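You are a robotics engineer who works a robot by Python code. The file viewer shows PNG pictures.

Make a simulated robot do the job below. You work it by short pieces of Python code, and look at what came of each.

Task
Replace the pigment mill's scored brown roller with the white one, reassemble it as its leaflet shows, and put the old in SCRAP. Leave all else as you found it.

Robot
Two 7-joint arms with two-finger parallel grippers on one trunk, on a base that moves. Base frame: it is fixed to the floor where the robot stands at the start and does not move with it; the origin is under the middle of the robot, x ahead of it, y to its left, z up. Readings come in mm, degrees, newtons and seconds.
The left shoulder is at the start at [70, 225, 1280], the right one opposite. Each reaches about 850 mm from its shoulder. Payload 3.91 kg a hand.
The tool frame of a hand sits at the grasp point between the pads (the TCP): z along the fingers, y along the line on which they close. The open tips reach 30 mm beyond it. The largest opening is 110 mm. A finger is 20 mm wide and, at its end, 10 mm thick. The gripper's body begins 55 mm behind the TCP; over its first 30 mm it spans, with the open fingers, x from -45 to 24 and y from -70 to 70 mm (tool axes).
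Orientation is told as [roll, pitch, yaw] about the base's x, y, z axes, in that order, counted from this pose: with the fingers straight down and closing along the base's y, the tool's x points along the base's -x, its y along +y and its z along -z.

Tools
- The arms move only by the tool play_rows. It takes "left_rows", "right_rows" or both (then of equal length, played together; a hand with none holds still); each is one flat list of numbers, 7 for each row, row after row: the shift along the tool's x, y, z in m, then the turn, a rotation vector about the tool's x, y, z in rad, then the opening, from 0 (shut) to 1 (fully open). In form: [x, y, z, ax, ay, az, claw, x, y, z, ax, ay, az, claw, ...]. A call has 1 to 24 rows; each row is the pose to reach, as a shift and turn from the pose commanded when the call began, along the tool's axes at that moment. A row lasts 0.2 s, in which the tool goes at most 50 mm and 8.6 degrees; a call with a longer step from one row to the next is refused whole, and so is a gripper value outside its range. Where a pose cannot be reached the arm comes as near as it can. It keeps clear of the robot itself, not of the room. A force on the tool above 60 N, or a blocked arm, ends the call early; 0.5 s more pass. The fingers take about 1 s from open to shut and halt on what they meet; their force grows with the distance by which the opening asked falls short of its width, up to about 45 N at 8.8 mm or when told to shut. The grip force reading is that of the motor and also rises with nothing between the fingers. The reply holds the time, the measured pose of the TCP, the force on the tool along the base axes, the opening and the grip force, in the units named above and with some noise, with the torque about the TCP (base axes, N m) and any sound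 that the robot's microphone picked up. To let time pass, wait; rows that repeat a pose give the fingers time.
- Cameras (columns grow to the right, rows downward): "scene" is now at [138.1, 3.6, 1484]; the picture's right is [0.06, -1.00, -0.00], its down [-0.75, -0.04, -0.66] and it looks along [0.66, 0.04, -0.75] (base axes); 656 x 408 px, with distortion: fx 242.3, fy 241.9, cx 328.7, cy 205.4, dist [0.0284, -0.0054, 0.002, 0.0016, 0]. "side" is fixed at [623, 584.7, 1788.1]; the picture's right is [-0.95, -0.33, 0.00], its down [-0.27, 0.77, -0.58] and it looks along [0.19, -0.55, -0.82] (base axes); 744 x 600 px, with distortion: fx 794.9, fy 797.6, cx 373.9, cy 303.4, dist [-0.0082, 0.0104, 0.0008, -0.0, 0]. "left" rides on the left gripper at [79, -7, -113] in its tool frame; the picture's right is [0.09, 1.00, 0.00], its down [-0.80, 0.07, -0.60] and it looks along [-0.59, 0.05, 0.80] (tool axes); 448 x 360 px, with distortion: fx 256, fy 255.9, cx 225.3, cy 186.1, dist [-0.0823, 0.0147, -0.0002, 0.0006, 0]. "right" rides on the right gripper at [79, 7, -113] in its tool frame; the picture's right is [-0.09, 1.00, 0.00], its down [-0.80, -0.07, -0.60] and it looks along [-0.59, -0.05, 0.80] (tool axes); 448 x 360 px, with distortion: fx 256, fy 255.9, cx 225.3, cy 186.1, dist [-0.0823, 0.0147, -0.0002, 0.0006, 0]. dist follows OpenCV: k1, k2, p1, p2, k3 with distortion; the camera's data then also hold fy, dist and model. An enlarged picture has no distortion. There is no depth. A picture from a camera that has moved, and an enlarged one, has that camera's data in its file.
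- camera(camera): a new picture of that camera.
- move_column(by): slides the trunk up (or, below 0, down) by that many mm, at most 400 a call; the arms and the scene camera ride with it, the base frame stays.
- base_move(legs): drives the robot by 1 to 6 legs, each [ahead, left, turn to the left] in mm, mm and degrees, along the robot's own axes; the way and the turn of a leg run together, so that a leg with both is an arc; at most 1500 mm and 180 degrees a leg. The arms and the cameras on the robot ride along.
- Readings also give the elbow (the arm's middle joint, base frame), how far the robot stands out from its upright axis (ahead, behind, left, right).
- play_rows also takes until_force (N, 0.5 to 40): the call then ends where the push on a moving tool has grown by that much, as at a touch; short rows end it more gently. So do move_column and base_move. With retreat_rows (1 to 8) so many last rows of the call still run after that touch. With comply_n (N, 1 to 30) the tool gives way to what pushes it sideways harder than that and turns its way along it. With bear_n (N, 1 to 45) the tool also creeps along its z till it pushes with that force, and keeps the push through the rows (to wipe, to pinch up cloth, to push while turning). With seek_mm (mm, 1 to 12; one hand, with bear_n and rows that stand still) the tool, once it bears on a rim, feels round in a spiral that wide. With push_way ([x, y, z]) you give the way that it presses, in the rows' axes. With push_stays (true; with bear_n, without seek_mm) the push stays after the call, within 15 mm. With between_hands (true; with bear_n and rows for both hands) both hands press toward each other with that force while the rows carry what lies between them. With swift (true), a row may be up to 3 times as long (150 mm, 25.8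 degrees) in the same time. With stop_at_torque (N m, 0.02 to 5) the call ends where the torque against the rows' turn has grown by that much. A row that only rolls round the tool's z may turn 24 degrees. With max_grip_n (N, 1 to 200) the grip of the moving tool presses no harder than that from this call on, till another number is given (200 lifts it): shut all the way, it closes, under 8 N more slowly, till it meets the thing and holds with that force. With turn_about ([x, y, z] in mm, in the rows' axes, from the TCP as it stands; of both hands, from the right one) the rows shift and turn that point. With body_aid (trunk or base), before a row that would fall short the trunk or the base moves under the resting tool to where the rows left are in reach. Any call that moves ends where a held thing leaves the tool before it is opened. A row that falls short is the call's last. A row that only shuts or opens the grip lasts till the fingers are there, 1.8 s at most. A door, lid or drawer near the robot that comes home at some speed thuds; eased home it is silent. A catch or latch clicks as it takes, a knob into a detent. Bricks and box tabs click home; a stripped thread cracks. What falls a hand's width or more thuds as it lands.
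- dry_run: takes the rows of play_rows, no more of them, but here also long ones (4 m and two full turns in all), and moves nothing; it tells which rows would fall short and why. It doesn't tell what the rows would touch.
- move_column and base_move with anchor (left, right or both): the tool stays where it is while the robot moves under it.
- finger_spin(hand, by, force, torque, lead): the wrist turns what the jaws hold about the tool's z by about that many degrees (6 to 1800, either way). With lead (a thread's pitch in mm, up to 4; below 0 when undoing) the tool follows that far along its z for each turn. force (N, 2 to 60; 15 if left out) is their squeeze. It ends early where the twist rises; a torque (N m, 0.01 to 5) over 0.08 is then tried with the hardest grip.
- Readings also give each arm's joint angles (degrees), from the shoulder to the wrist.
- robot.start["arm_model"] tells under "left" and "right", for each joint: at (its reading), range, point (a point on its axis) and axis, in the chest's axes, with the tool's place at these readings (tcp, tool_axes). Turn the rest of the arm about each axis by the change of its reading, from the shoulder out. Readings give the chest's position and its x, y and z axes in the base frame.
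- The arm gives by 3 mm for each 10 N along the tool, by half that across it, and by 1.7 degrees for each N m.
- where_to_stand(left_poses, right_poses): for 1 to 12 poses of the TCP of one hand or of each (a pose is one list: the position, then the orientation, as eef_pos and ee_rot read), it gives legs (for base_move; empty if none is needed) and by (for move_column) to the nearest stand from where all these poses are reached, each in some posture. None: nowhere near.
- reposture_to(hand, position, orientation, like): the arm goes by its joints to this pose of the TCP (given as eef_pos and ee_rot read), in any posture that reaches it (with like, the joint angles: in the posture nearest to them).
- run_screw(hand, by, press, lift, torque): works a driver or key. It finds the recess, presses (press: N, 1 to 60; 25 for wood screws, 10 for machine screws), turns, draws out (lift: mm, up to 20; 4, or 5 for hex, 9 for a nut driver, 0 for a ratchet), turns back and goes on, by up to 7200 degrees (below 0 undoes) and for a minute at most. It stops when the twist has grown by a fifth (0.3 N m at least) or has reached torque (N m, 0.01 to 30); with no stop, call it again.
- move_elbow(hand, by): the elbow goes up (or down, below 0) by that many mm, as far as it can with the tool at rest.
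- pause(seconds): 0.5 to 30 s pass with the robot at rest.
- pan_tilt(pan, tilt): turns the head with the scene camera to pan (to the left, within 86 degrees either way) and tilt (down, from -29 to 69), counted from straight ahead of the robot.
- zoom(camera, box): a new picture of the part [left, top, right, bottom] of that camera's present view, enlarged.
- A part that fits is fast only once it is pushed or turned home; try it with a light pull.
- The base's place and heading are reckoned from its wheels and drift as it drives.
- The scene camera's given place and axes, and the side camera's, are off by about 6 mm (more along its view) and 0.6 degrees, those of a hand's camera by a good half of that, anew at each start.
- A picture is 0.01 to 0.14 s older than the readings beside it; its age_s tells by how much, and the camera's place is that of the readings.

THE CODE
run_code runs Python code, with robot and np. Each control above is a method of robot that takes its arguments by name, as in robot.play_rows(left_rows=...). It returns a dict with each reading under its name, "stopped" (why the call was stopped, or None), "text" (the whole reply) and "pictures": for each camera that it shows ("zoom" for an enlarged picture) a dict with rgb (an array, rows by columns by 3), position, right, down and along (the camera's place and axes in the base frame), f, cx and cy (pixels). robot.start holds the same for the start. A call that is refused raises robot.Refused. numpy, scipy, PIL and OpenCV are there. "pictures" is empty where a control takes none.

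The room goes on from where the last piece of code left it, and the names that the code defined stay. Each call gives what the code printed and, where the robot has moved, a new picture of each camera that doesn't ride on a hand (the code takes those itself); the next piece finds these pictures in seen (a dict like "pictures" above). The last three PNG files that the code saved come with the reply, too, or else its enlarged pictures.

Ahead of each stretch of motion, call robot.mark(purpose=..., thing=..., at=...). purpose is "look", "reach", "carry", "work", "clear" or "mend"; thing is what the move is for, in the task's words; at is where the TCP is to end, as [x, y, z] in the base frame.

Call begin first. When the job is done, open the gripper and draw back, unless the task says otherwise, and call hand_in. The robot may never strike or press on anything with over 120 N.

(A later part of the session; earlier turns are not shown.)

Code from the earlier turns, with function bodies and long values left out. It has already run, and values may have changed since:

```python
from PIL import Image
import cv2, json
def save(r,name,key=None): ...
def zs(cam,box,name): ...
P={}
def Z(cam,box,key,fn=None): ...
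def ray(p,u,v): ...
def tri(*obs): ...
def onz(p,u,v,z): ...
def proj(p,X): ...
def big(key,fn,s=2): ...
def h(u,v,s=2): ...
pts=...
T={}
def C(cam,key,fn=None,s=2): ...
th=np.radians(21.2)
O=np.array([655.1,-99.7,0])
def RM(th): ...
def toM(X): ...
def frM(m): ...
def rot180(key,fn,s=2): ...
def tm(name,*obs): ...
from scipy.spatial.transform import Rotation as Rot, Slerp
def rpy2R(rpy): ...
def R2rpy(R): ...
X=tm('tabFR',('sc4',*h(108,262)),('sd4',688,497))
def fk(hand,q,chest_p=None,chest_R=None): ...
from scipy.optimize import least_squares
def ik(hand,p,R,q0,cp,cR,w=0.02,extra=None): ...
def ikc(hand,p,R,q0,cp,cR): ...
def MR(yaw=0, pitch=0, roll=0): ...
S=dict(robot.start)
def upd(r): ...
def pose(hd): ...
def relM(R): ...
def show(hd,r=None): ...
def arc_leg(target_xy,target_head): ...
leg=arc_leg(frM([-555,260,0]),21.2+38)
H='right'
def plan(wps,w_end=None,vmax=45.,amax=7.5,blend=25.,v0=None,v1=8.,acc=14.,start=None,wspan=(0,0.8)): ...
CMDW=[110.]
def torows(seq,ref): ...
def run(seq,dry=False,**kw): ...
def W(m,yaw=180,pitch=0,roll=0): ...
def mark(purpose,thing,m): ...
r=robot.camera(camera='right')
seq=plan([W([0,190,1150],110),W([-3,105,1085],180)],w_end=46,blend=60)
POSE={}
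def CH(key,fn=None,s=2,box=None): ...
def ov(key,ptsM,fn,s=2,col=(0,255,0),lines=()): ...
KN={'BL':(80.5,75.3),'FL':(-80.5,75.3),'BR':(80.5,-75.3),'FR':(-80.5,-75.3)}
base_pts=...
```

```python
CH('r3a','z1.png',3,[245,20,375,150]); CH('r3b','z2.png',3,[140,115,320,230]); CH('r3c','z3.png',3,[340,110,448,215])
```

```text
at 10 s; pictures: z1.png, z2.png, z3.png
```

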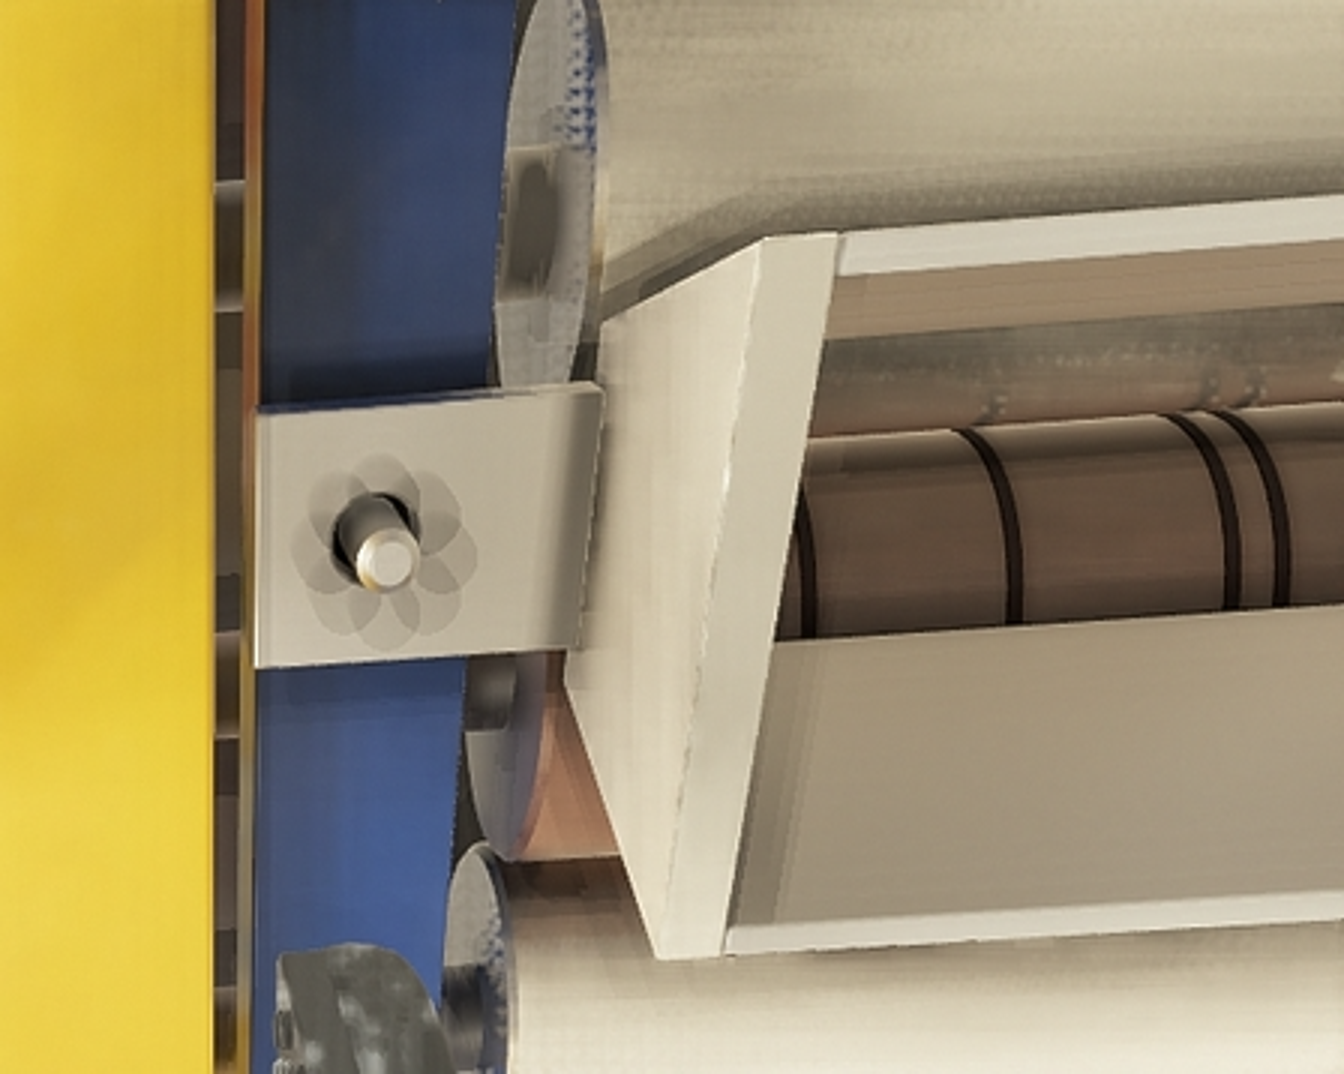

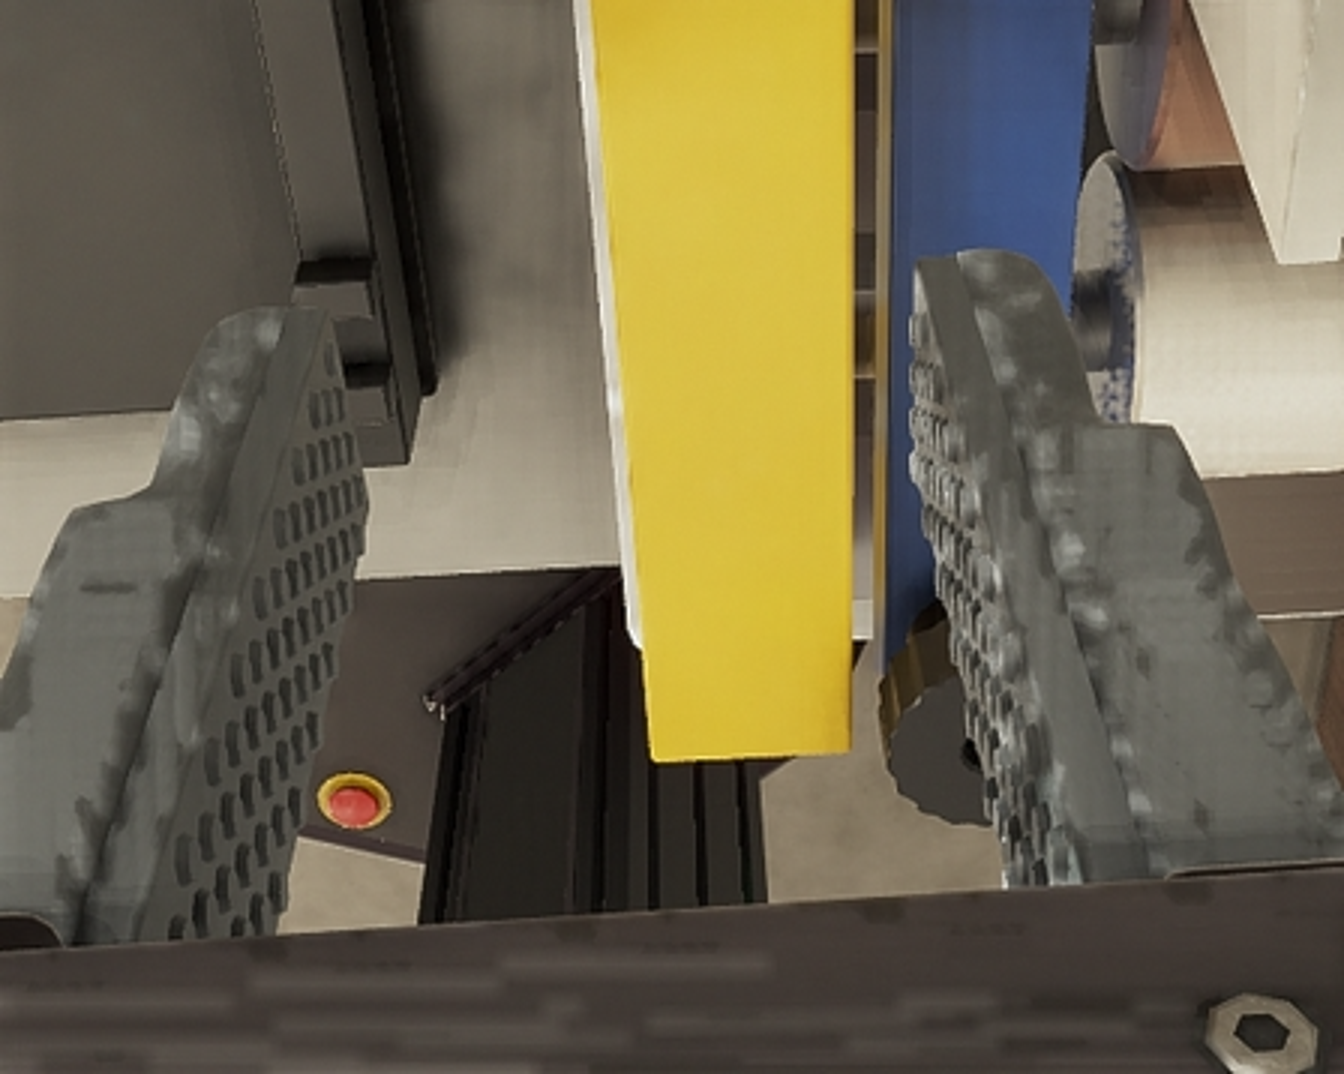

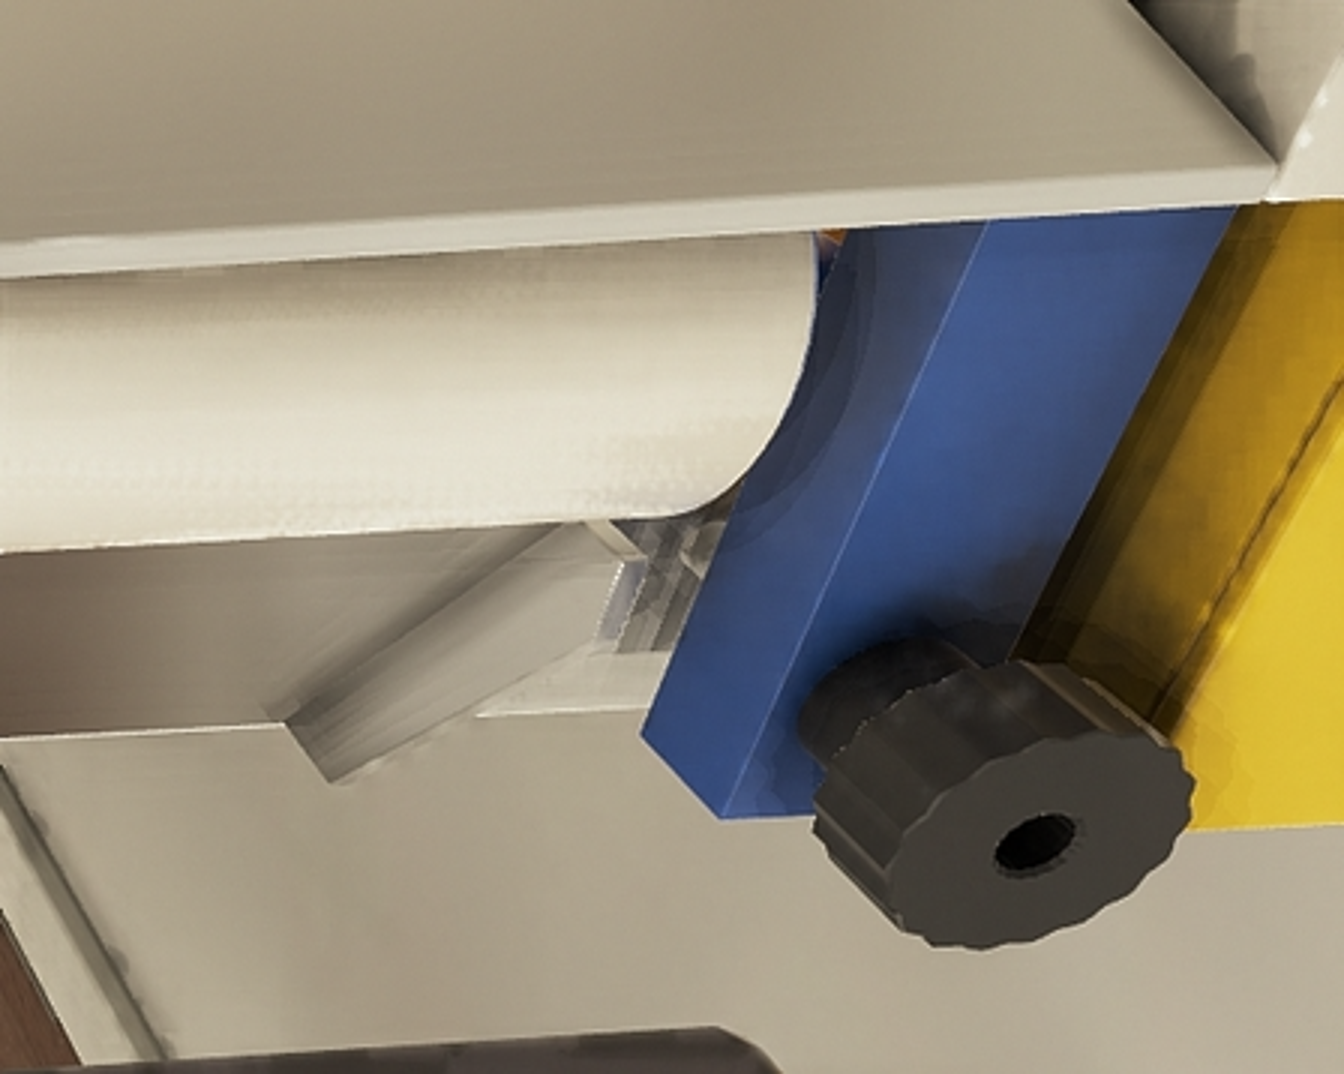

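```python
OBS=[]  # (key, u, v, name, sigma_px at native scale of that picture)
def add(key,s,d,sig=0.7):
    for n,(u,v) in d.items(): OBS.append((key,*h(u,v,s),n,sig))
add('sc1',2,{k:v[0] for k,v in pts.items() if k not in('baseFLbot',)},1.0); add('sd1',2,{k:v[1] for k,v in pts.items() if k not in('baseFLbot',)},1.0)
add('sc1',2,{'gLfi':(522,463)},1.0)
add('sc2',2,{'leafTL':(404,93),'leafTR':(835,37),'leafBL':(459,423),'leafBR':(841,346)},1.0)
add('side0',1,{'leafTL':(262,280),'leafTR':(289,34),'leafBL':(399,397),'leafBR':(396,168)},1.0)
add('sc3',2,{'rackFRtop_out':(993,578),'rackFLtop':(488,722)},2); add('sd3',2,{'rackFRtop_out':(1171,225),'rackFLtop':(1337,937)},2)
add('r3a',3,{'pinL':(387,560),'hBL':(764,238),'hFL':(660,959)},1.0)
add('r3b',3,{'gLfo':(654,762),'gLfi':(850,751),'rackFRtop_out':(408,463)},1.0)
add('r3c',3,{'kFR':(1035,845),'barRf_in':(722,819),'barRf_inb':(641,736)},1.5)
add('r2',2,{'kBL':(90,34),'leafBL':(232,150),'gLbo':(163,79)},0.8)
add('r1',2,{'kFL':(709,305),'kBL':(713,622),'gLfo':(827,228),'gLfi':(738,261),'gLbo':(809,590),'pinL':(689,500)},1.0)
add('l1',2,{'kFL':(225,439),'gLfo':(440,309),'gLfi':(309,354),'blacksq_fo':(792,552)},1.5)
T['gLfi']=frM([-88.5,92,1001])
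CAMOF={'sc':'scene','sd':'side','si':'side','r':'right','l':'left'}
def camof(k): return CAMOF.get(k[:2],CAMOF.get(k[0]))
PRE={'sc1','sc2','sc3','r1','l1','r0','l0','scene0'}
# tool-frame features: (key,u,v,kind,y sign, width)
TOBS=[('r3',*h(167,757,3),'s2',-1,0,0.5),('r3',*h(371,750,3),'s1',-1,0,0.5),('r3',*h(928,718,3),'s1',1,0,0.5),('r3',*h(1161,701,3),'s2',1,0,0.5),
      ('r3b',*h(326,308,3),'f',-1,46,1.5),('r3b',*h(917,259,3),'f',1,46,1.5),('r2',*h(266,292,2),'f',-1,109.9,0.8),('r2',*h(636,262,2),'f',1,109.9,0.8)]
CPOS=np.array([79,7,-113.]); 
def camR(p): return np.array([p['right'],p['down'],p['along']]).T
def corrected(key,off,odo=None):
    p=dict(P[key]); Rc=camR(p); pos=np.array(p['position'],float)+Rc@off[:3]; Rc=Rc@Rot.from_rotvec(np.radians(off[3:])).as_matrix()
    if odo is not None:
        Rz=RM(np.radians(odo[2])); pos=Rz@pos+[odo[0],odo[1],0]; Rc=Rz@Rc
    p['position']=pos;p['right'],p['down'],p['along']=Rc.T
    return p
def BA(verbose=True):
    names=sorted({o[3] for o in OBS}); cams=['scene','side','right','left']
    keys=sorted({o[0] for o in OBS if camof(o[0])=='right'}); grp={k:tuple(np.round(P[k]['position']/2)) for k in keys}; gl=sorted(set(grp.values()))
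    x0=np.r_[np.zeros(24+3),[24,22,42,-57,9,29.3],np.zeros(6*len(gl)),np.concatenate([T[n] for n in names])]
    def unpack(x):
        offs={c:x[6*i:6*i+6] for i,c in enumerate(cams)}; return offs,x[24:27],x[27:33],x[33:33+6*len(gl)].reshape(-1,6),dict(zip(names,x[33+6*len(gl):].reshape(-1,3)))
    def f(x,detail=False):
        offs,odo,tf,jit,X=unpack(x); cache={}
        def cam(k,j=True):
            if (k,j) not in cache:
                c=camof(k); o=offs[c]+(jit[gl.index(grp[k])] if (j and k in grp) else 0)
                cache[(k,j)]=corrected(k,o,odo if (k in PRE or c=='side') else None)
            return cache[(k,j)]
        r=[(proj(cam(k),X[n])-[u,v])/sg for k,u,v,n,sg in OBS]
        for k,u,v,kind,sy,w,sg in TOBS:
            t={'s1':[tf[0],sy*tf[1],tf[3]],'s2':[tf[0],sy*tf[2],tf[3]],'f':[tf[4],sy*w/2,tf[5]]}[kind]
            p0,R_=POSE[k]; r.append((proj(cam(k,False),p0+R_@np.array(t))-[u,v])/sg)
        if detail: return r
        pri=[offs['scene']/[4,4,7,.5,.5,.5],offs['side']/[4,4,7,.5,.5,.5],offs['right']/[2.2,2.2,4,.3,.3,.3],offs['left']/[2.2,2.2,4,.3,.3,.3],odo/[8,8,1],
             [(tf[0]-22)/4,(tf[3]+62)/10,(tf[4]-9)/1,(tf[5]-29.3)/0.7],(jit/[.2,.2,.2,.08,.08,.08]).ravel()]
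        return np.r_[np.concatenate(r),np.concatenate(pri),EXTRA(X)]
    s=least_squares(f,x0,loss='soft_l1',f_scale=1.5); offs,odo,tf,jit,X=unpack(s.x)
    cov=np.linalg.pinv(s.jac.T@s.jac); sd=np.sqrt(np.diag(cov))
    if verbose:
        with np.printoptions(precision=2):
            print('right',offs['right'],'sd',sd[12:18]); print('scene',offs['scene'],'side',offs['side'],'odo',odo,'tf',tf)
        for o,r in zip(OBS+TOBS,f(s.x,True)):
            if np.linalg.norm(r)>2: print('res',o[0],o[3],r)
    T.update(X); CAL.update(offs); CAL['odo']=odo
    return X,dict(zip(names,sd[33+6*len(gl):].reshape(-1,3)))
CAL={}
def EXTRA(X): return [(X['kBL'][2]-X['kFL'][2])/.3,(X['kBR'][2]-X['kFR'][2])/.3,(X['kBL'][2]-X['kBR'][2])/.3]
X,sd=BA()
for n in X: print(n,toM(X[n]),sd[n])
```

```text
Traceback (most recent call last):
  File "code23", line 62, in <module>
    X,sd=BA()
         ~~^^
  File "code23", line 51, in BA
    s=least_squares(f,x0,loss='soft_l1',f_scale=1.5); offs,odo,tf,jit,X=unpack(s.x)
  File "code23", line 46, in f
    p0,R_=POSE[k]; r.append((proj(cam(k,False),p0+R_@np.array(t))-[u,v])/sg)
          ~~~~^^^
KeyError: 'r2'
at 10 s; pictures: none, as the robot has not moved
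```

```python
p0,R_=POSE['r3']; Rm=R_.T@camR(P['r3']); pm=R_.T@(P['r3']['position']-p0); print(pm)
def toolpose(k):
    Rt=camR(P[k])@Rm.T; return P[k]['position']-Rt@pm,Rt
POSE['r2']=toolpose('r2'); print(toM(POSE['r2'][0]))
X,sd=BA()
for n in X: print(n,toM(X[n]),sd[n])
```

```text
[  78.8    7.6 -112.8]
[  26.2  283.8 1246.2]
right [ 0.37 -0.6   5.89  0.16 -0.11  0.02] sd [0.46 1.05 1.02 0.19 0.14 0.09]
scene [-1.48 -1.95  6.16 -0.03  0.14  0.24] side [ 0.58 -1.33  1.66  0.06 -0.2   0.3 ] odo [-1.96 -1.97 -0.6 ] tf [ 24.99  24.42  44.54 -63.69  10.72  29.21]
res r2 kBL [-0.1 -3.1]
res r1 pinL [0.3 3.4]
barRf_in [-98.3 -68.9 988.5] [1.1 1.5 1.8]
barRf_inb [-99.6 -70.4 971.9] [1.1 1.4 1.9]
blacksq_fo [-12.5 108.7 917.6] [0.9 0.9 2.1]
gLbi [ 86.   82.  999.2] [0.9 1.  1.8]
gLbo [ 86.9 109.1 999.8] [0.8 0.8 1.7]
gLfi [-90.1  84.6 998.8] [1.  0.7 1.5]
gLfo [-89.6 111.4 999.4] [1.  0.7 1.5]
gLfoot_b [ 85.  108.3 918.6] [0.9 1.  2.2]
gLfoot_f [-89.6 110.8 917.4] [1.1 1.  2.1]
gRbo [  82.2 -126.9 1001.3] [1.2 1.9 2.1]
gRfo [ -94.1 -125.9  999.8] [1.2 1.8 2. ]
hBL [  48.2   44.1 1028. ] [0.7 0.7 1.7]
hBR [  46.6  -62.8 1028.4] [1.  1.4 1.8]
hFL [  -9.    45.2 1028.3] [0.8 0.7 1.5]
hFR [ -11.1  -62.5 1027.8] [1.  1.4 1.8]
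kBL [  78.4   65.7 1009.8] [0.8 0.8 1.5]
kBR [  75.3  -85.4 1009.9] [1.1 1.4 1.6]
kFL [ -82.8   68.2 1009.7] [1.  0.8 1.5]
kFR [ -85.5  -82.  1010. ] [1.1 1.4 1.6]
leafBL [163.7 127.4 851.6] [1.7 1.4 3.5]
leafBR [ 139.5 -293.8  854.1] [2.8 4.  4.4]
leafTL [ 314.7  121.6 1113.9] [2.2 2.  2.6]
leafTR [ 290.7 -298.9 1114.6] [3.  3.7 2.9]
pinL [ 19.5  65.6 996.8] [0.8 0.6 1.6]
rackFLtop [-107.9  324.5  880.4] [1.6 1.5 2.7]
rackFRtop_out [-111.1  160.   879.2] [1.3 0.9 2.3]
redsq_bo [ 65.2 107.5 917.6] [0.9 1.  2.2]
at 10 s; pictures: none, as the robot has not moved
```

```python
def refit():
    global O,th
    nom={'kBL':(80.5,75.3),'kFL':(-80.5,75.3),'kBR':(80.5,-75.3),'kFR':(-80.5,-75.3)}
    A=np.array([nom[k] for k in nom]);B=np.array([T[k][:2] for k in nom]); c=B.mean(0);Bc=B-c
    th=np.arctan2((A[:,0]*Bc[:,1]-A[:,1]*Bc[:,0]).sum(),(A*Bc).sum()); O=np.r_[c,0]
    print('O',O,'th',round(np.degrees(th),2),[toM(T[k]).round(1).tolist() for k in nom])
refit()
for n in ('gLbi','gLbo','gLfi','gLfo','pinL'): print(n,toM(T[n]))
def grip(w,n=1,**kw):
    r=upd(robot.play_rows(**{H+'_rows':[0,0,0,0,0,0,w/110]*n},**kw)); CMDW[0]=w; return r
mark('reach','left yellow guard',[-3,105.5,1020])
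run(plan([W([-3,105.5,1050]),W([-3,105.5,1020])],vmax=25,blend=10,v1=4)); show(H)
CH('r4','z1.png',3)
```

```text
O [ 654.7 -108.8    0. ] th 20.13 [[80.6, 75.6, 1009.8], [-80.6, 75.0, 1009.7], [80.4, -75.5, 1009.9], [-80.5, -75.1, 1010.0]]
gLbi [ 88.   92.  999.2]
gLbo [ 88.4 119.2 999.8]
gLfi [-88.2  91.3 998.8]
gLfo [-88.2 118.1 999.4]
pinL [ 21.7  74.4 996.8]
NOTE ["right joints allow a turn about the tool's z of: [200.0, -160.0]"]
right t 11.7 M [  -5.8  106.  1020.3] rpyM [  -0.3    0.2 -179.8] F(M) [-0.9  0.3 -0.3] Tq [-0.02, -0.02, 0.01] w 46.0 g 0.1 
   q [  2. 125. -28. 120. -51.  19. -24.] elb [-191.  -60. 1447.] stop: None
at 12 s; pictures: scene, side, z1.png
```

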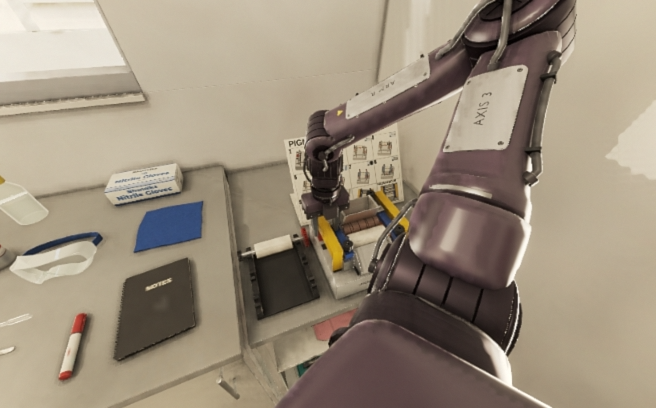

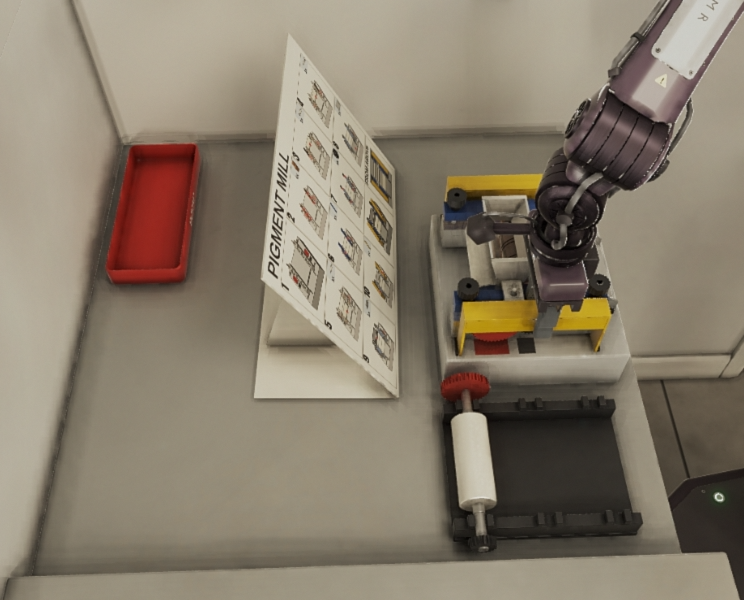

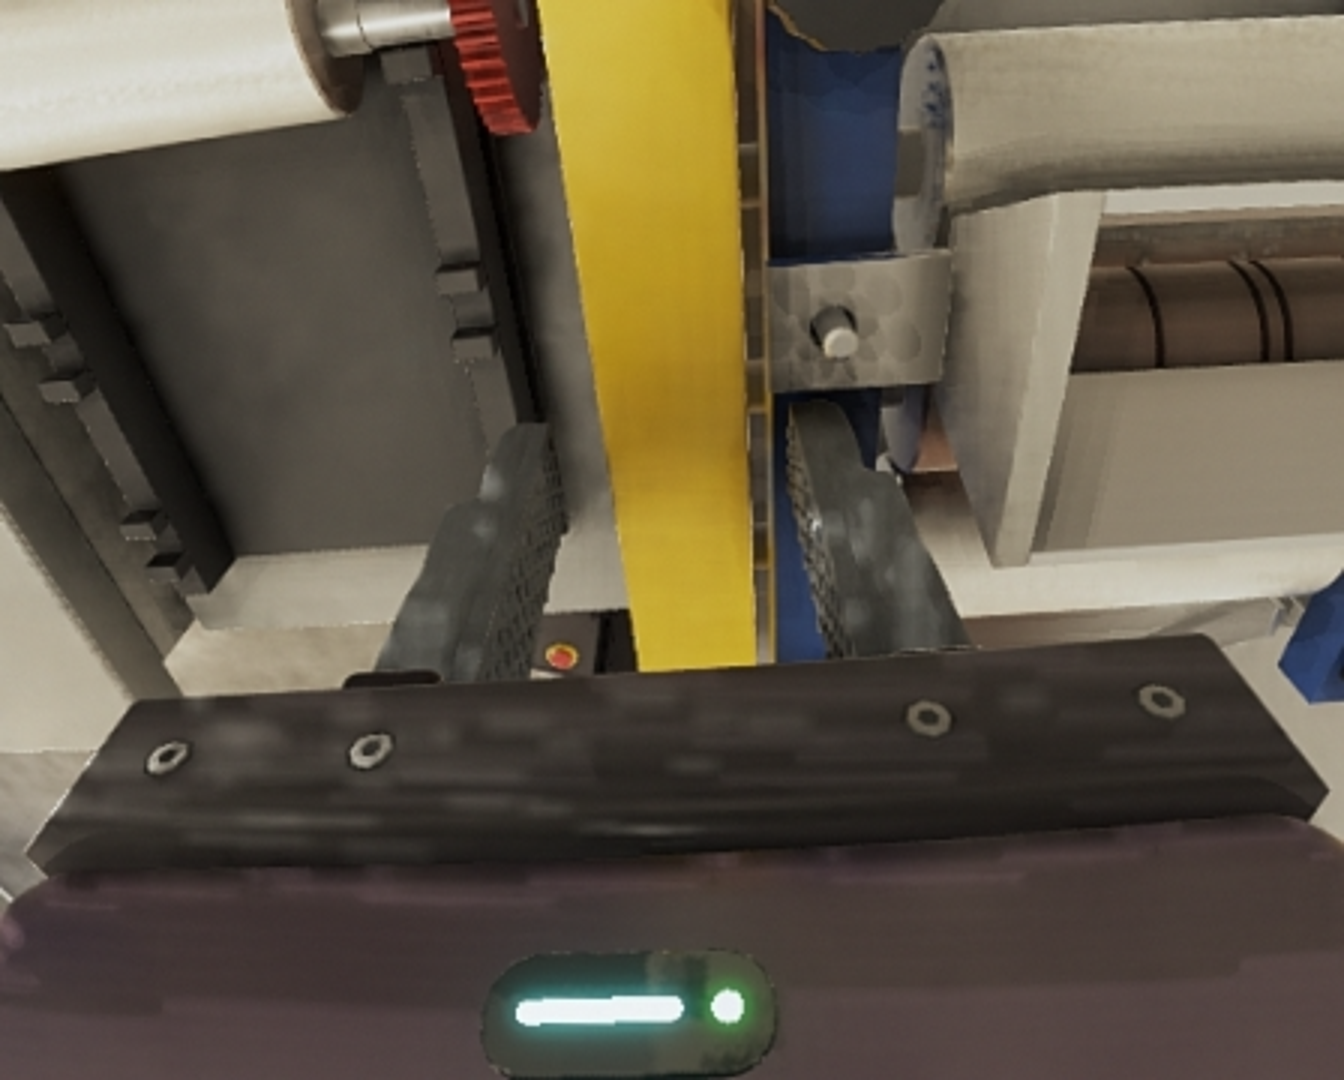

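```python
print(toM(toolpose('r4')[0]),relM(toolpose('r4')[1]))
add('r4',3,{'pinL':(840,342),'hBL':(1057,193),'hFL':(992,569),'barRf_in':(1310,702),'barRf_inb':(1280,661)},0.5)
mark('reach','left yellow guard',toM(S['right_eef_pos']))
r=grip(0); show(H); print(r['text'])
CH('r5','z1.png',2); print(toM(toolpose('r5')[0]),relM(toolpose('r5')[1]))
```

```text
[  -5.   106.6 1018.7] [  -0.2    0.1 -179.8]
right t 12.6 M [  -3.6  104.2 1019.2] rpyM [  -0.2    0.1 -179.8] F(M) [ 1.5 -2.1  1.5] Tq [-0.04, -0.05, 0.01] w 26.3 g 44.9 
   q [  2. 125. -28. 120. -51.  19. -24.] elb [-191.  -60. 1447.] stop: None
t: 12.6
left_eef_pos: [180.5, 471.3, 1193.1]
left_ee_rot: [0.2, 0.1, 59.1]
left_force: [1.4, 0.4, -0.7]
left_mean force: [0.17, 0.2, 0.19]
left_torque: [-0.03, 0.01, 0.02]
left_width: 109.7
left_grasp_force: 0.1
left_joint angles: [131.2, 24.9, -119.6, 85.8, -83.8, 37.2, 143.2]
left_elbow: [-95.9, 362.2, 1456.3]
right_eef_pos: [615.5, -12.2, 1019.2]
right_ee_rot: [-0.2, 0.1, -159.7]
right_force: [2.1, -1.5, 1.5]
right_mean force: [0.79, -0.75, 0.35]
right_torque: [-0.02, -0.06, 0.01]
right_width: 26.3
right_grasp_force: 44.9
right_joint angles: [1.6, 125.1, -27.7, 119.6, -50.8, 18.7, -23.9]
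right_elbow: [496.3, -231.3, 1446.8]
right joints allow a turn about the tool's z of: [200.0, -160.0]
trunk travel left (down, up): [-775.0, 165.0]
robot x, y, heading: [46.3, -57.5, 59.3]
stands out: [577.0, 265.0, 412.0, 550.0]
chest position: [49.6, -54.1, 1280.2]
chest axes: [[0.5125, 0.8587, -0.0035], [-0.8587, 0.5125, 0.0018], [0.0034, 0.0021, 1.0]]
head pan, tilt: [-60.0, 42.0]
[  -1.7  104.6 1019.2] [  -0.1   -0.1 -179.8]
at 13 s; pictures: scene, side, z1.png
```

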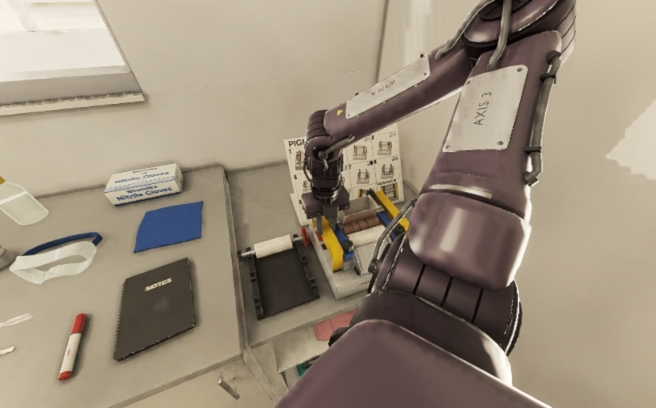

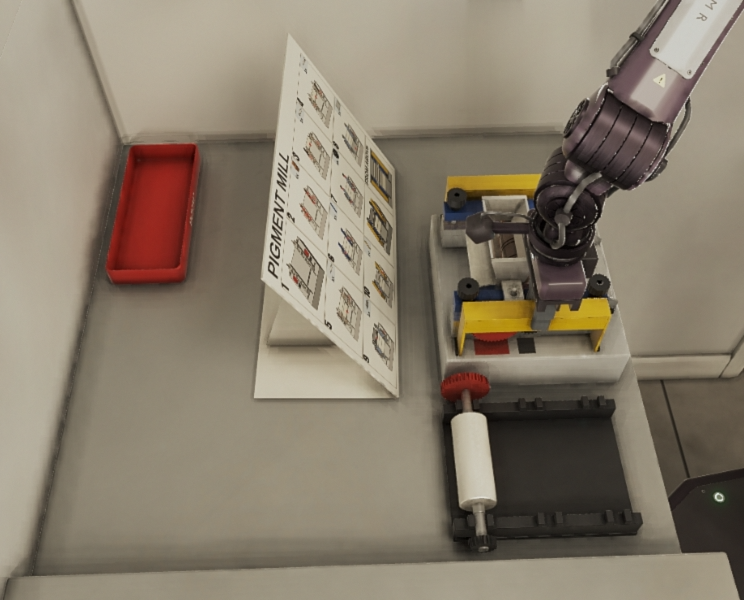

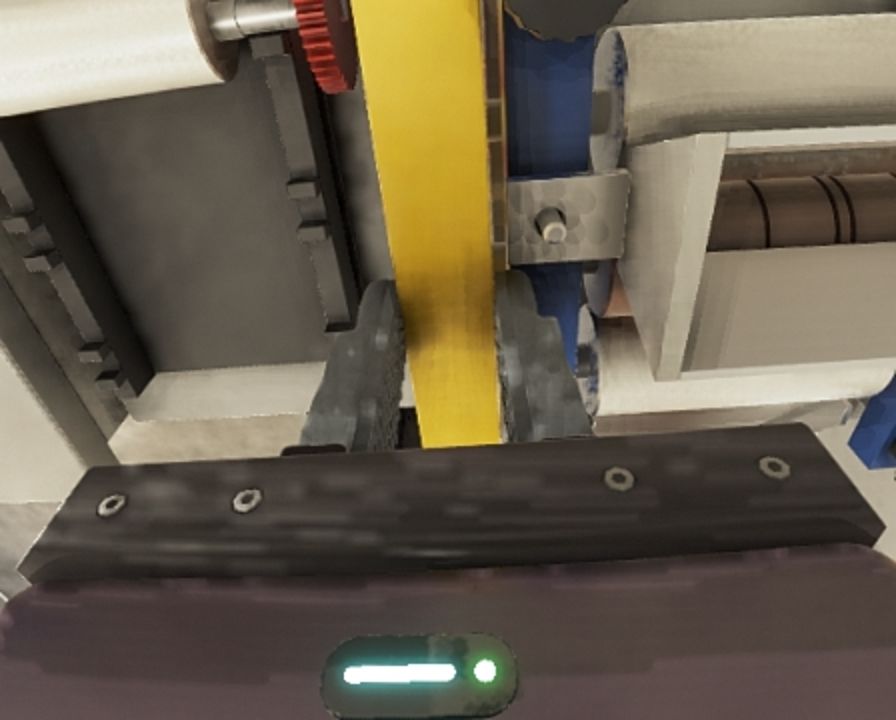

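```python
g0=None
for i in range(8):
    r=robot.camera(camera='right'); P['tmp']=r['pictures']['right']
    g=cv2.cvtColor(P['tmp']['rgb'],cv2.COLOR_RGB2GRAY).astype(np.float32)[20:130,255:400]
    if g0 is None: g0=g
    sh=cv2.phaseCorrelate(g0,g)[0]
    p_,R_=toolpose('tmp'); 
    with np.printoptions(precision=2): print(toM(p_),relM(R_),np.round(sh,2),r.get('t'),list(r.keys())[:6])
```

```text
[  -1.69  104.56 1019.17] [  -0.08   -0.07 -179.84] [0. 0.] None ['stopped', 'text', 'taken', 'pictures']
[  -1.69  104.56 1019.17] [  -0.08   -0.07 -179.84] [0.02 0.  ] None ['stopped', 'text', 'taken', 'pictures']
[  -1.69  104.56 1019.17] [  -0.08   -0.07 -179.84] [0. 0.] None ['stopped', 'text', 'taken', 'pictures']
[  -1.69  104.56 1019.17] [  -0.08   -0.07 -179.84] [0.01 0.01] None ['stopped', 'text', 'taken', 'pictures']
[  -1.69  104.56 1019.17] [  -0.08   -0.07 -179.84] [0.01 0.  ] None ['stopped', 'text', 'taken', 'pictures']
[  -1.69  104.56 1019.17] [  -0.08   -0.07 -179.84] [-0.    0.01] None ['stopped', 'text', 'taken', 'pictures']
[  -1.69  104.56 1019.17] [  -0.08   -0.07 -179.84] [0.01 0.01] None ['stopped', 'text', 'taken', 'pictures']
[  -1.69  104.56 1019.17] [  -0.08   -0.07 -179.84] [0.02 0.  ] None ['stopped', 'text', 'taken', 'pictures']
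at 13 s; pictures: none, as the robot has not moved
```

```python
for i in range(4):
    r=upd(robot.pause(seconds=0.5))
    P['tmp']=robot.camera(camera='right')['pictures']['right']
    g=cv2.cvtColor(P['tmp']['rgb'],cv2.COLOR_RGB2GRAY).astype(np.float32)[20:130,255:400]
    with np.printoptions(precision=2): print(S['t'],toM(S['right_eef_pos']),toM(toolpose('tmp')[0]),relM(toolpose('tmp')[1]),np.round(cv2.phaseCorrelate(g0,g)[0],2),S['left_eef_pos'],S['chest position'],S.get('right_mean force'))
```

```text
13.1 [  -3.57  104.23 1019.2 ] [  -1.69  104.56 1019.17] [  -0.08   -0.07 -179.84] [0.01 0.02] [180.4, 471.2, 1193.2] [49.7, -54.2, 1280.2] [2.45, -1.3, 0.15]
13.6 [  -3.57  104.23 1019.2 ] [  -1.68  104.56 1019.17] [  -0.08   -0.07 -179.84] [ 0.02 -0.01] [180.3, 471.3, 1193.2] [49.7, -54.2, 1280.2] [2.71, -1.29, 0.34]
14.1 [  -3.57  104.23 1019.2 ] [  -1.67  104.57 1019.17] [  -0.08   -0.07 -179.84] [ 0.01 -0.  ] [180.3, 471.3, 1193.2] [49.7, -54.2, 1280.2] [2.32, -1.57, -0.06]
14.7 [  -3.57  104.23 1019.2 ] [  -1.67  104.57 1019.17] [  -0.08   -0.07 -179.84] [-0.01  0.01] [180.3, 471.3, 1193.2] [49.7, -54.2, 1280.2] [2.77, -1.56, 0.15]
at 15 s; pictures: scene, side
```

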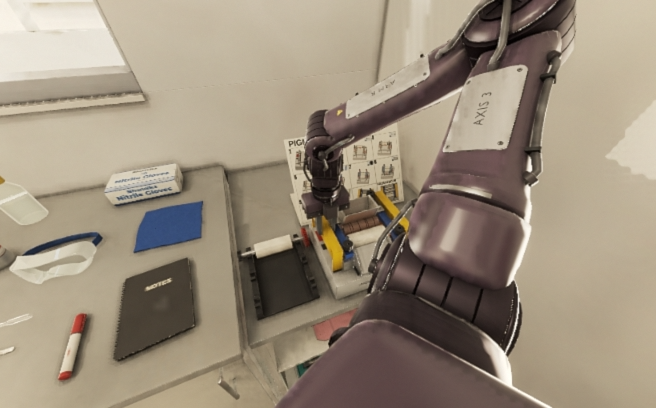

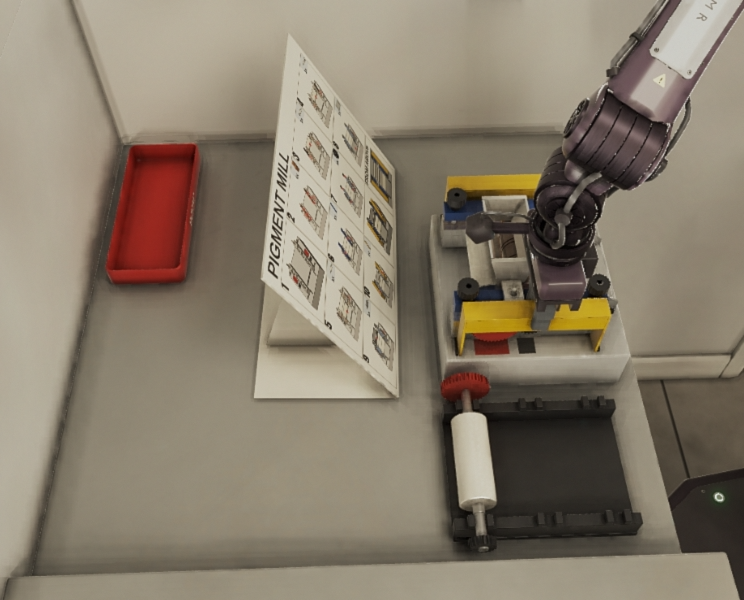

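```python
import time
p0,R_=pose(H); Rm=R_.T@camR(P['tmp']); pm=R_.T@(P['tmp']['position']-p0); print(pm)
for k in list(POSE): POSE[k]=toolpose(k)
def sync(t=1.2):
    time.sleep(t); P['tmp']=robot.camera(camera='right')['pictures']['right']
    p_,R_=toolpose('tmp'); S['right_eef_pos']=p_; S['right_ee_rot']=R2rpy(R_); return toM(p_)
def CH(key,fn=None,s=2,box=None):
    if box is None: P[key]=robot.camera(camera='right')['pictures']['right']
    else: P[key]=robot.zoom(camera='right',box=box)['pictures']['zoom']
    POSE[key]=toolpose(key)
    if fn: big(key,fn,s)
_run=run
def run(seq,dry=False,settle=True,**kw):
    ref=pose(H)
    if dry: return _run(seq,dry=True)
    nch=int(np.ceil(len(seq)/24)); sz=int(np.ceil(len(seq)/nch))
    for i in range(0,len(seq),sz):
        ch=seq[i:i+sz]
        r=upd(robot.play_rows(**{H+'_rows':torows(ch,ref)},**kw)); CMDW[0]=ch[-1][2]
        ex=[l for l in r['text'].split('\n') if not l.startswith(('t:','left_','right_','right joints','trunk','robot x','stands','chest','head'))]
        if ex: print('NOTE',ex)
        if r['stopped']: break
        ref=(ch[-1][0],ch[-1][1])
    if settle: sync()
    return r
def ok(seq):
    ref=pose(H); k=max(1,int(np.ceil(len(seq)/24))); sub=seq[::-1][::k][::-1]
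    t=robot.dry_run(**{H+'_rows':torows(sub,ref)})['text']
    if 'every row is in reach' not in t: print('DRY',t); return False
    return True
REC={}
REC['gL_home']=pose(H)
seq=plan([W([-3.5,104.5,1055]),W([-3.5,108,1150]),W([50,-60,1165],225),W([115,-245,1140],270),W([115,-245,968],270)],blend=[10,25,80,60],v0=6)
print(len(seq))
if ok(seq):
    mark('carry','left yellow guard',[115,-245,951]); run(seq); show(H)
    CH('r6','z1.png',2)
```

```text
[  81.     7.1 -112.6]
22
NOTE ['heard: pop']
right t 20.1 M [ 114.2 -247.8  968.1] rpyM [  0.    0.2 -90.4] F(M) [ 0.6  0.3 -0.9] Tq [-0.03, 0.02, -0.01] w 26.3 g 45.0 
   q [ -27.  107.  -45.   50.  -27.   53. -150.] elb [-139.  -68. 1342.] stop: None
at 20 s; pictures: scene, side, z1.png
```

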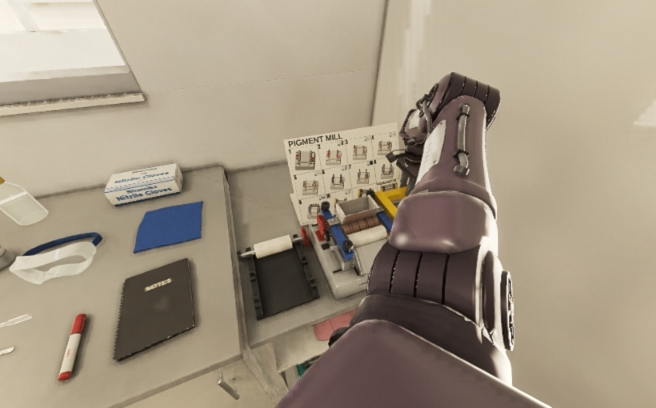

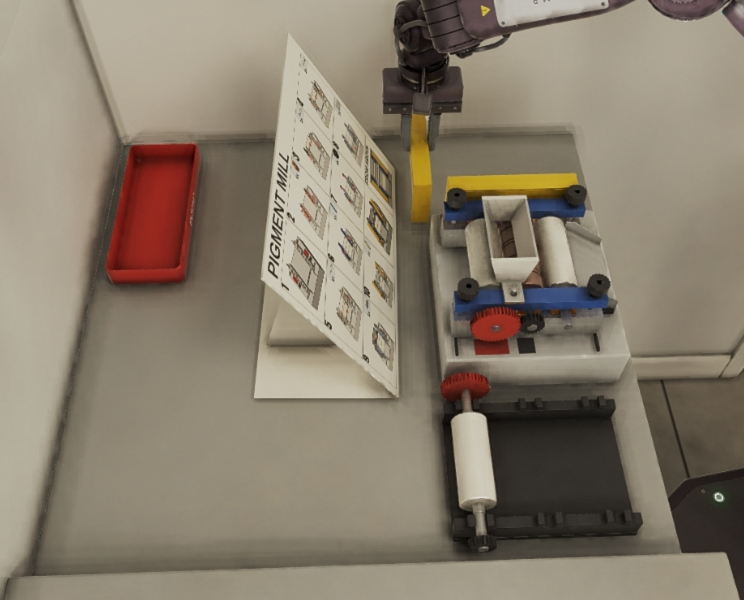

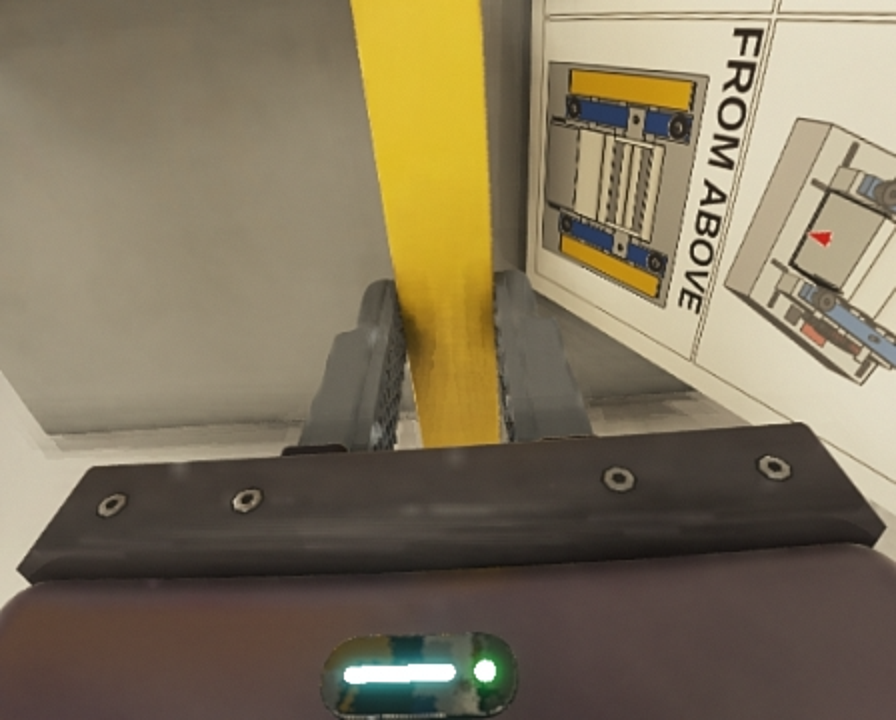

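```python
R_=rpy2R(robot.start['right_ee_rot']); p0=np.array(robot.start['right_eef_pos'])
Rm0=R_.T@camR(P['r0']); pm0=R_.T@(P['r0']['position']-p0)
with np.printoptions(precision=2): print(pm0,np.degrees(Rot.from_matrix(Rm0@Rm.T).as_rotvec()))
def rel(d,step=3.,w=None,**kw):
    """straight relative move, d in mill axes (mm)"""
    d=RM(th)@np.array(d,float); p,R=pose(H); n=max(1,int(np.ceil(np.linalg.norm(d)/step)))
    seq=[(p+d*(i+1)/n,R,CMDW[0] if w is None else w) for i in range(n)]
    return run(seq,**kw)
r=rel([0,0,-24],step=4,until_force=3); print('raw',toM(r['right_eef_pos'])); show(H)
CH('r7','z1.png',2,[260,10,380,170])
```

```text
[  77.4     5.5  -113.95] [ 0.08 -0.03 -0.02]
NOTE ["stopped in row 6 (right hand): the force on the tool changed by as much as was asked; the commanded pose now lies on the row's line, as far along as the tool got"]
raw [ 114.2 -244.4  950. ]
right t 21.9 M [ 114.9 -247.5  948.4] rpyM [ -0.2   0.1 -90.4] F(M) [ 0.3 -1.1 -0.9] Tq [0.04, 0.03, -0.01] w 26.3 g 44.4 
   q [ -33.  106.  -41.   48.  -25.   53. -149.] elb [-135.  -68. 1328.] stop: stopped in row 6 (right hand): the force on the tool changed by as much as was asked; the commanded pose now lies on the row's line, as far along as the tool got
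at 22 s; pictures: scene, side, z1.png
```

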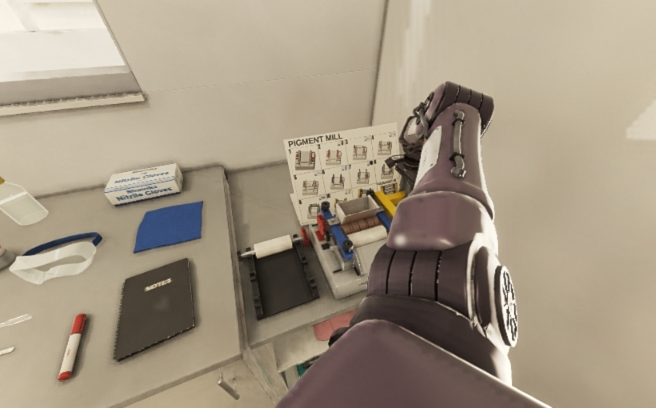

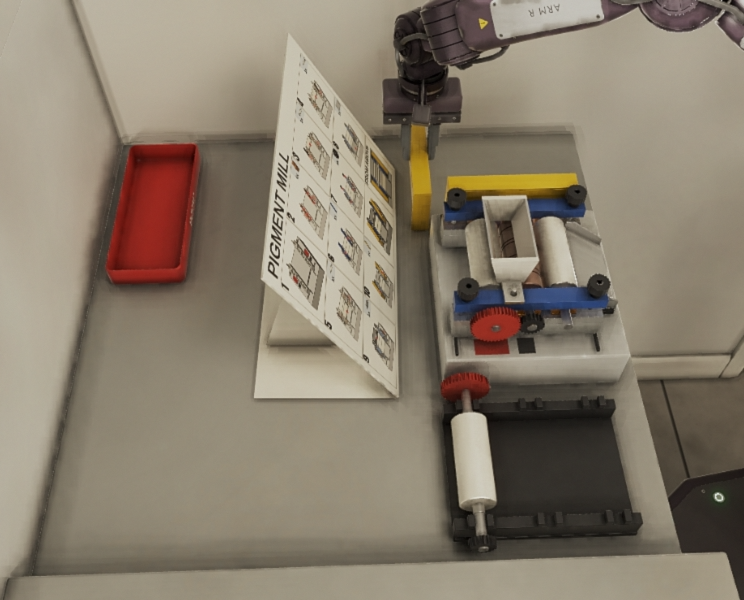

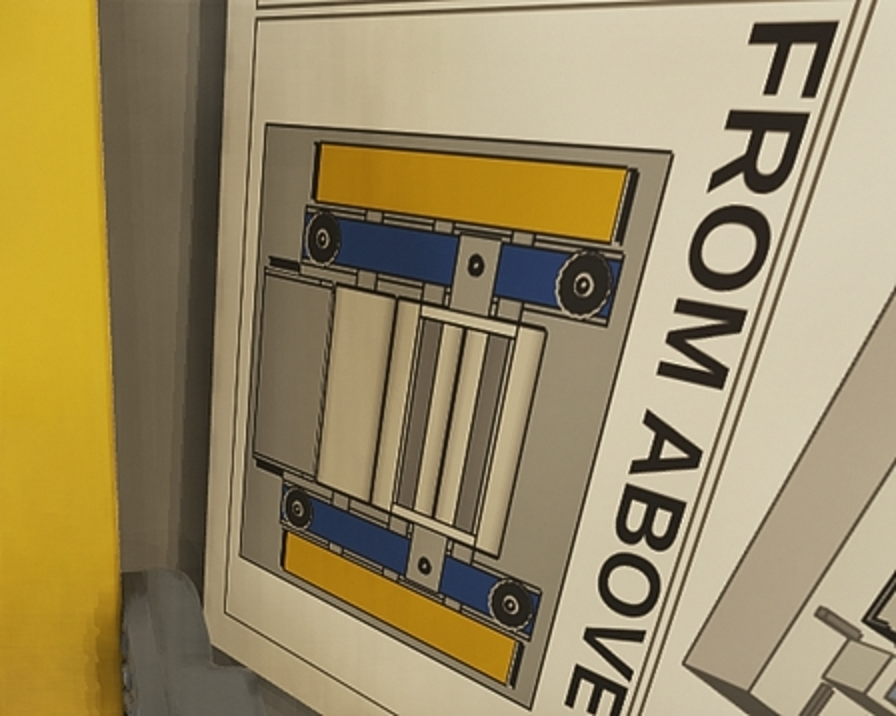

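```python
pm=np.array([79,7,-113.]); Rm=Rot.from_matrix(np.array([Rm,Rm0])).mean().as_matrix()
for k in list(POSE): POSE[k]=toolpose(k)
REC['gL_home']=toolpose('r5'); print('home',toM(REC['gL_home'][0]))
sync(0.1); REC['gL_park']=pose(H); print('park',toM(REC['gL_park'][0]))
mark('clear','left yellow guard',toM(REC['gL_park'][0])+[0,0,40])
r=grip(46); print('raw',toM(r['right_eef_pos']),relM(rpy2R(r['right_ee_rot']))); print('cam',sync(),relM(pose(H)[1]))
CH('r8','z2.png',2)
m=toM(pose(H)[0])
seq=plan([W(m+[0,0,45],270),W([70,-200,1075],235),W([-3,-105.5,1075],180),W([-3,-105.5,1060],180)],blend=[20,50,10])
if ok(seq):
    mark('reach','right yellow guard',[-3,-105.5,1020]); r=run(seq); print('raw',toM(r['right_eef_pos'])); show(H)
    CH('r9'); ov('r9',[np.array(p_)-[0,0,1.2] for p_ in base_pts],'z1.png',s=3)
```

```text
home [  -1.5  104.1 1018.8]
park [ 115.1 -245.4  947.9]
raw [ 115.6 -243.5  950.3] [ -0.2   0.2 -90.4]
cam [ 114.8 -244.5  949.6] [ -0.1   0.2 -90.4]
raw [  -5.  -105.8 1058.8]
right t 27.3 M [  -3.7 -106.4 1057.5] rpyM [   0.4    0.4 -179.5] F(M) [-0.4  0.6  0.4] Tq [0.0, 0.03, 0.04] w 46.2 g 0.1 
   q [ 34. 131. -65. 104. -60.  26. -63.] elb [-283. -118. 1435.] stop: None
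at 27 s; pictures: scene, side, z2.png, z1.png
```

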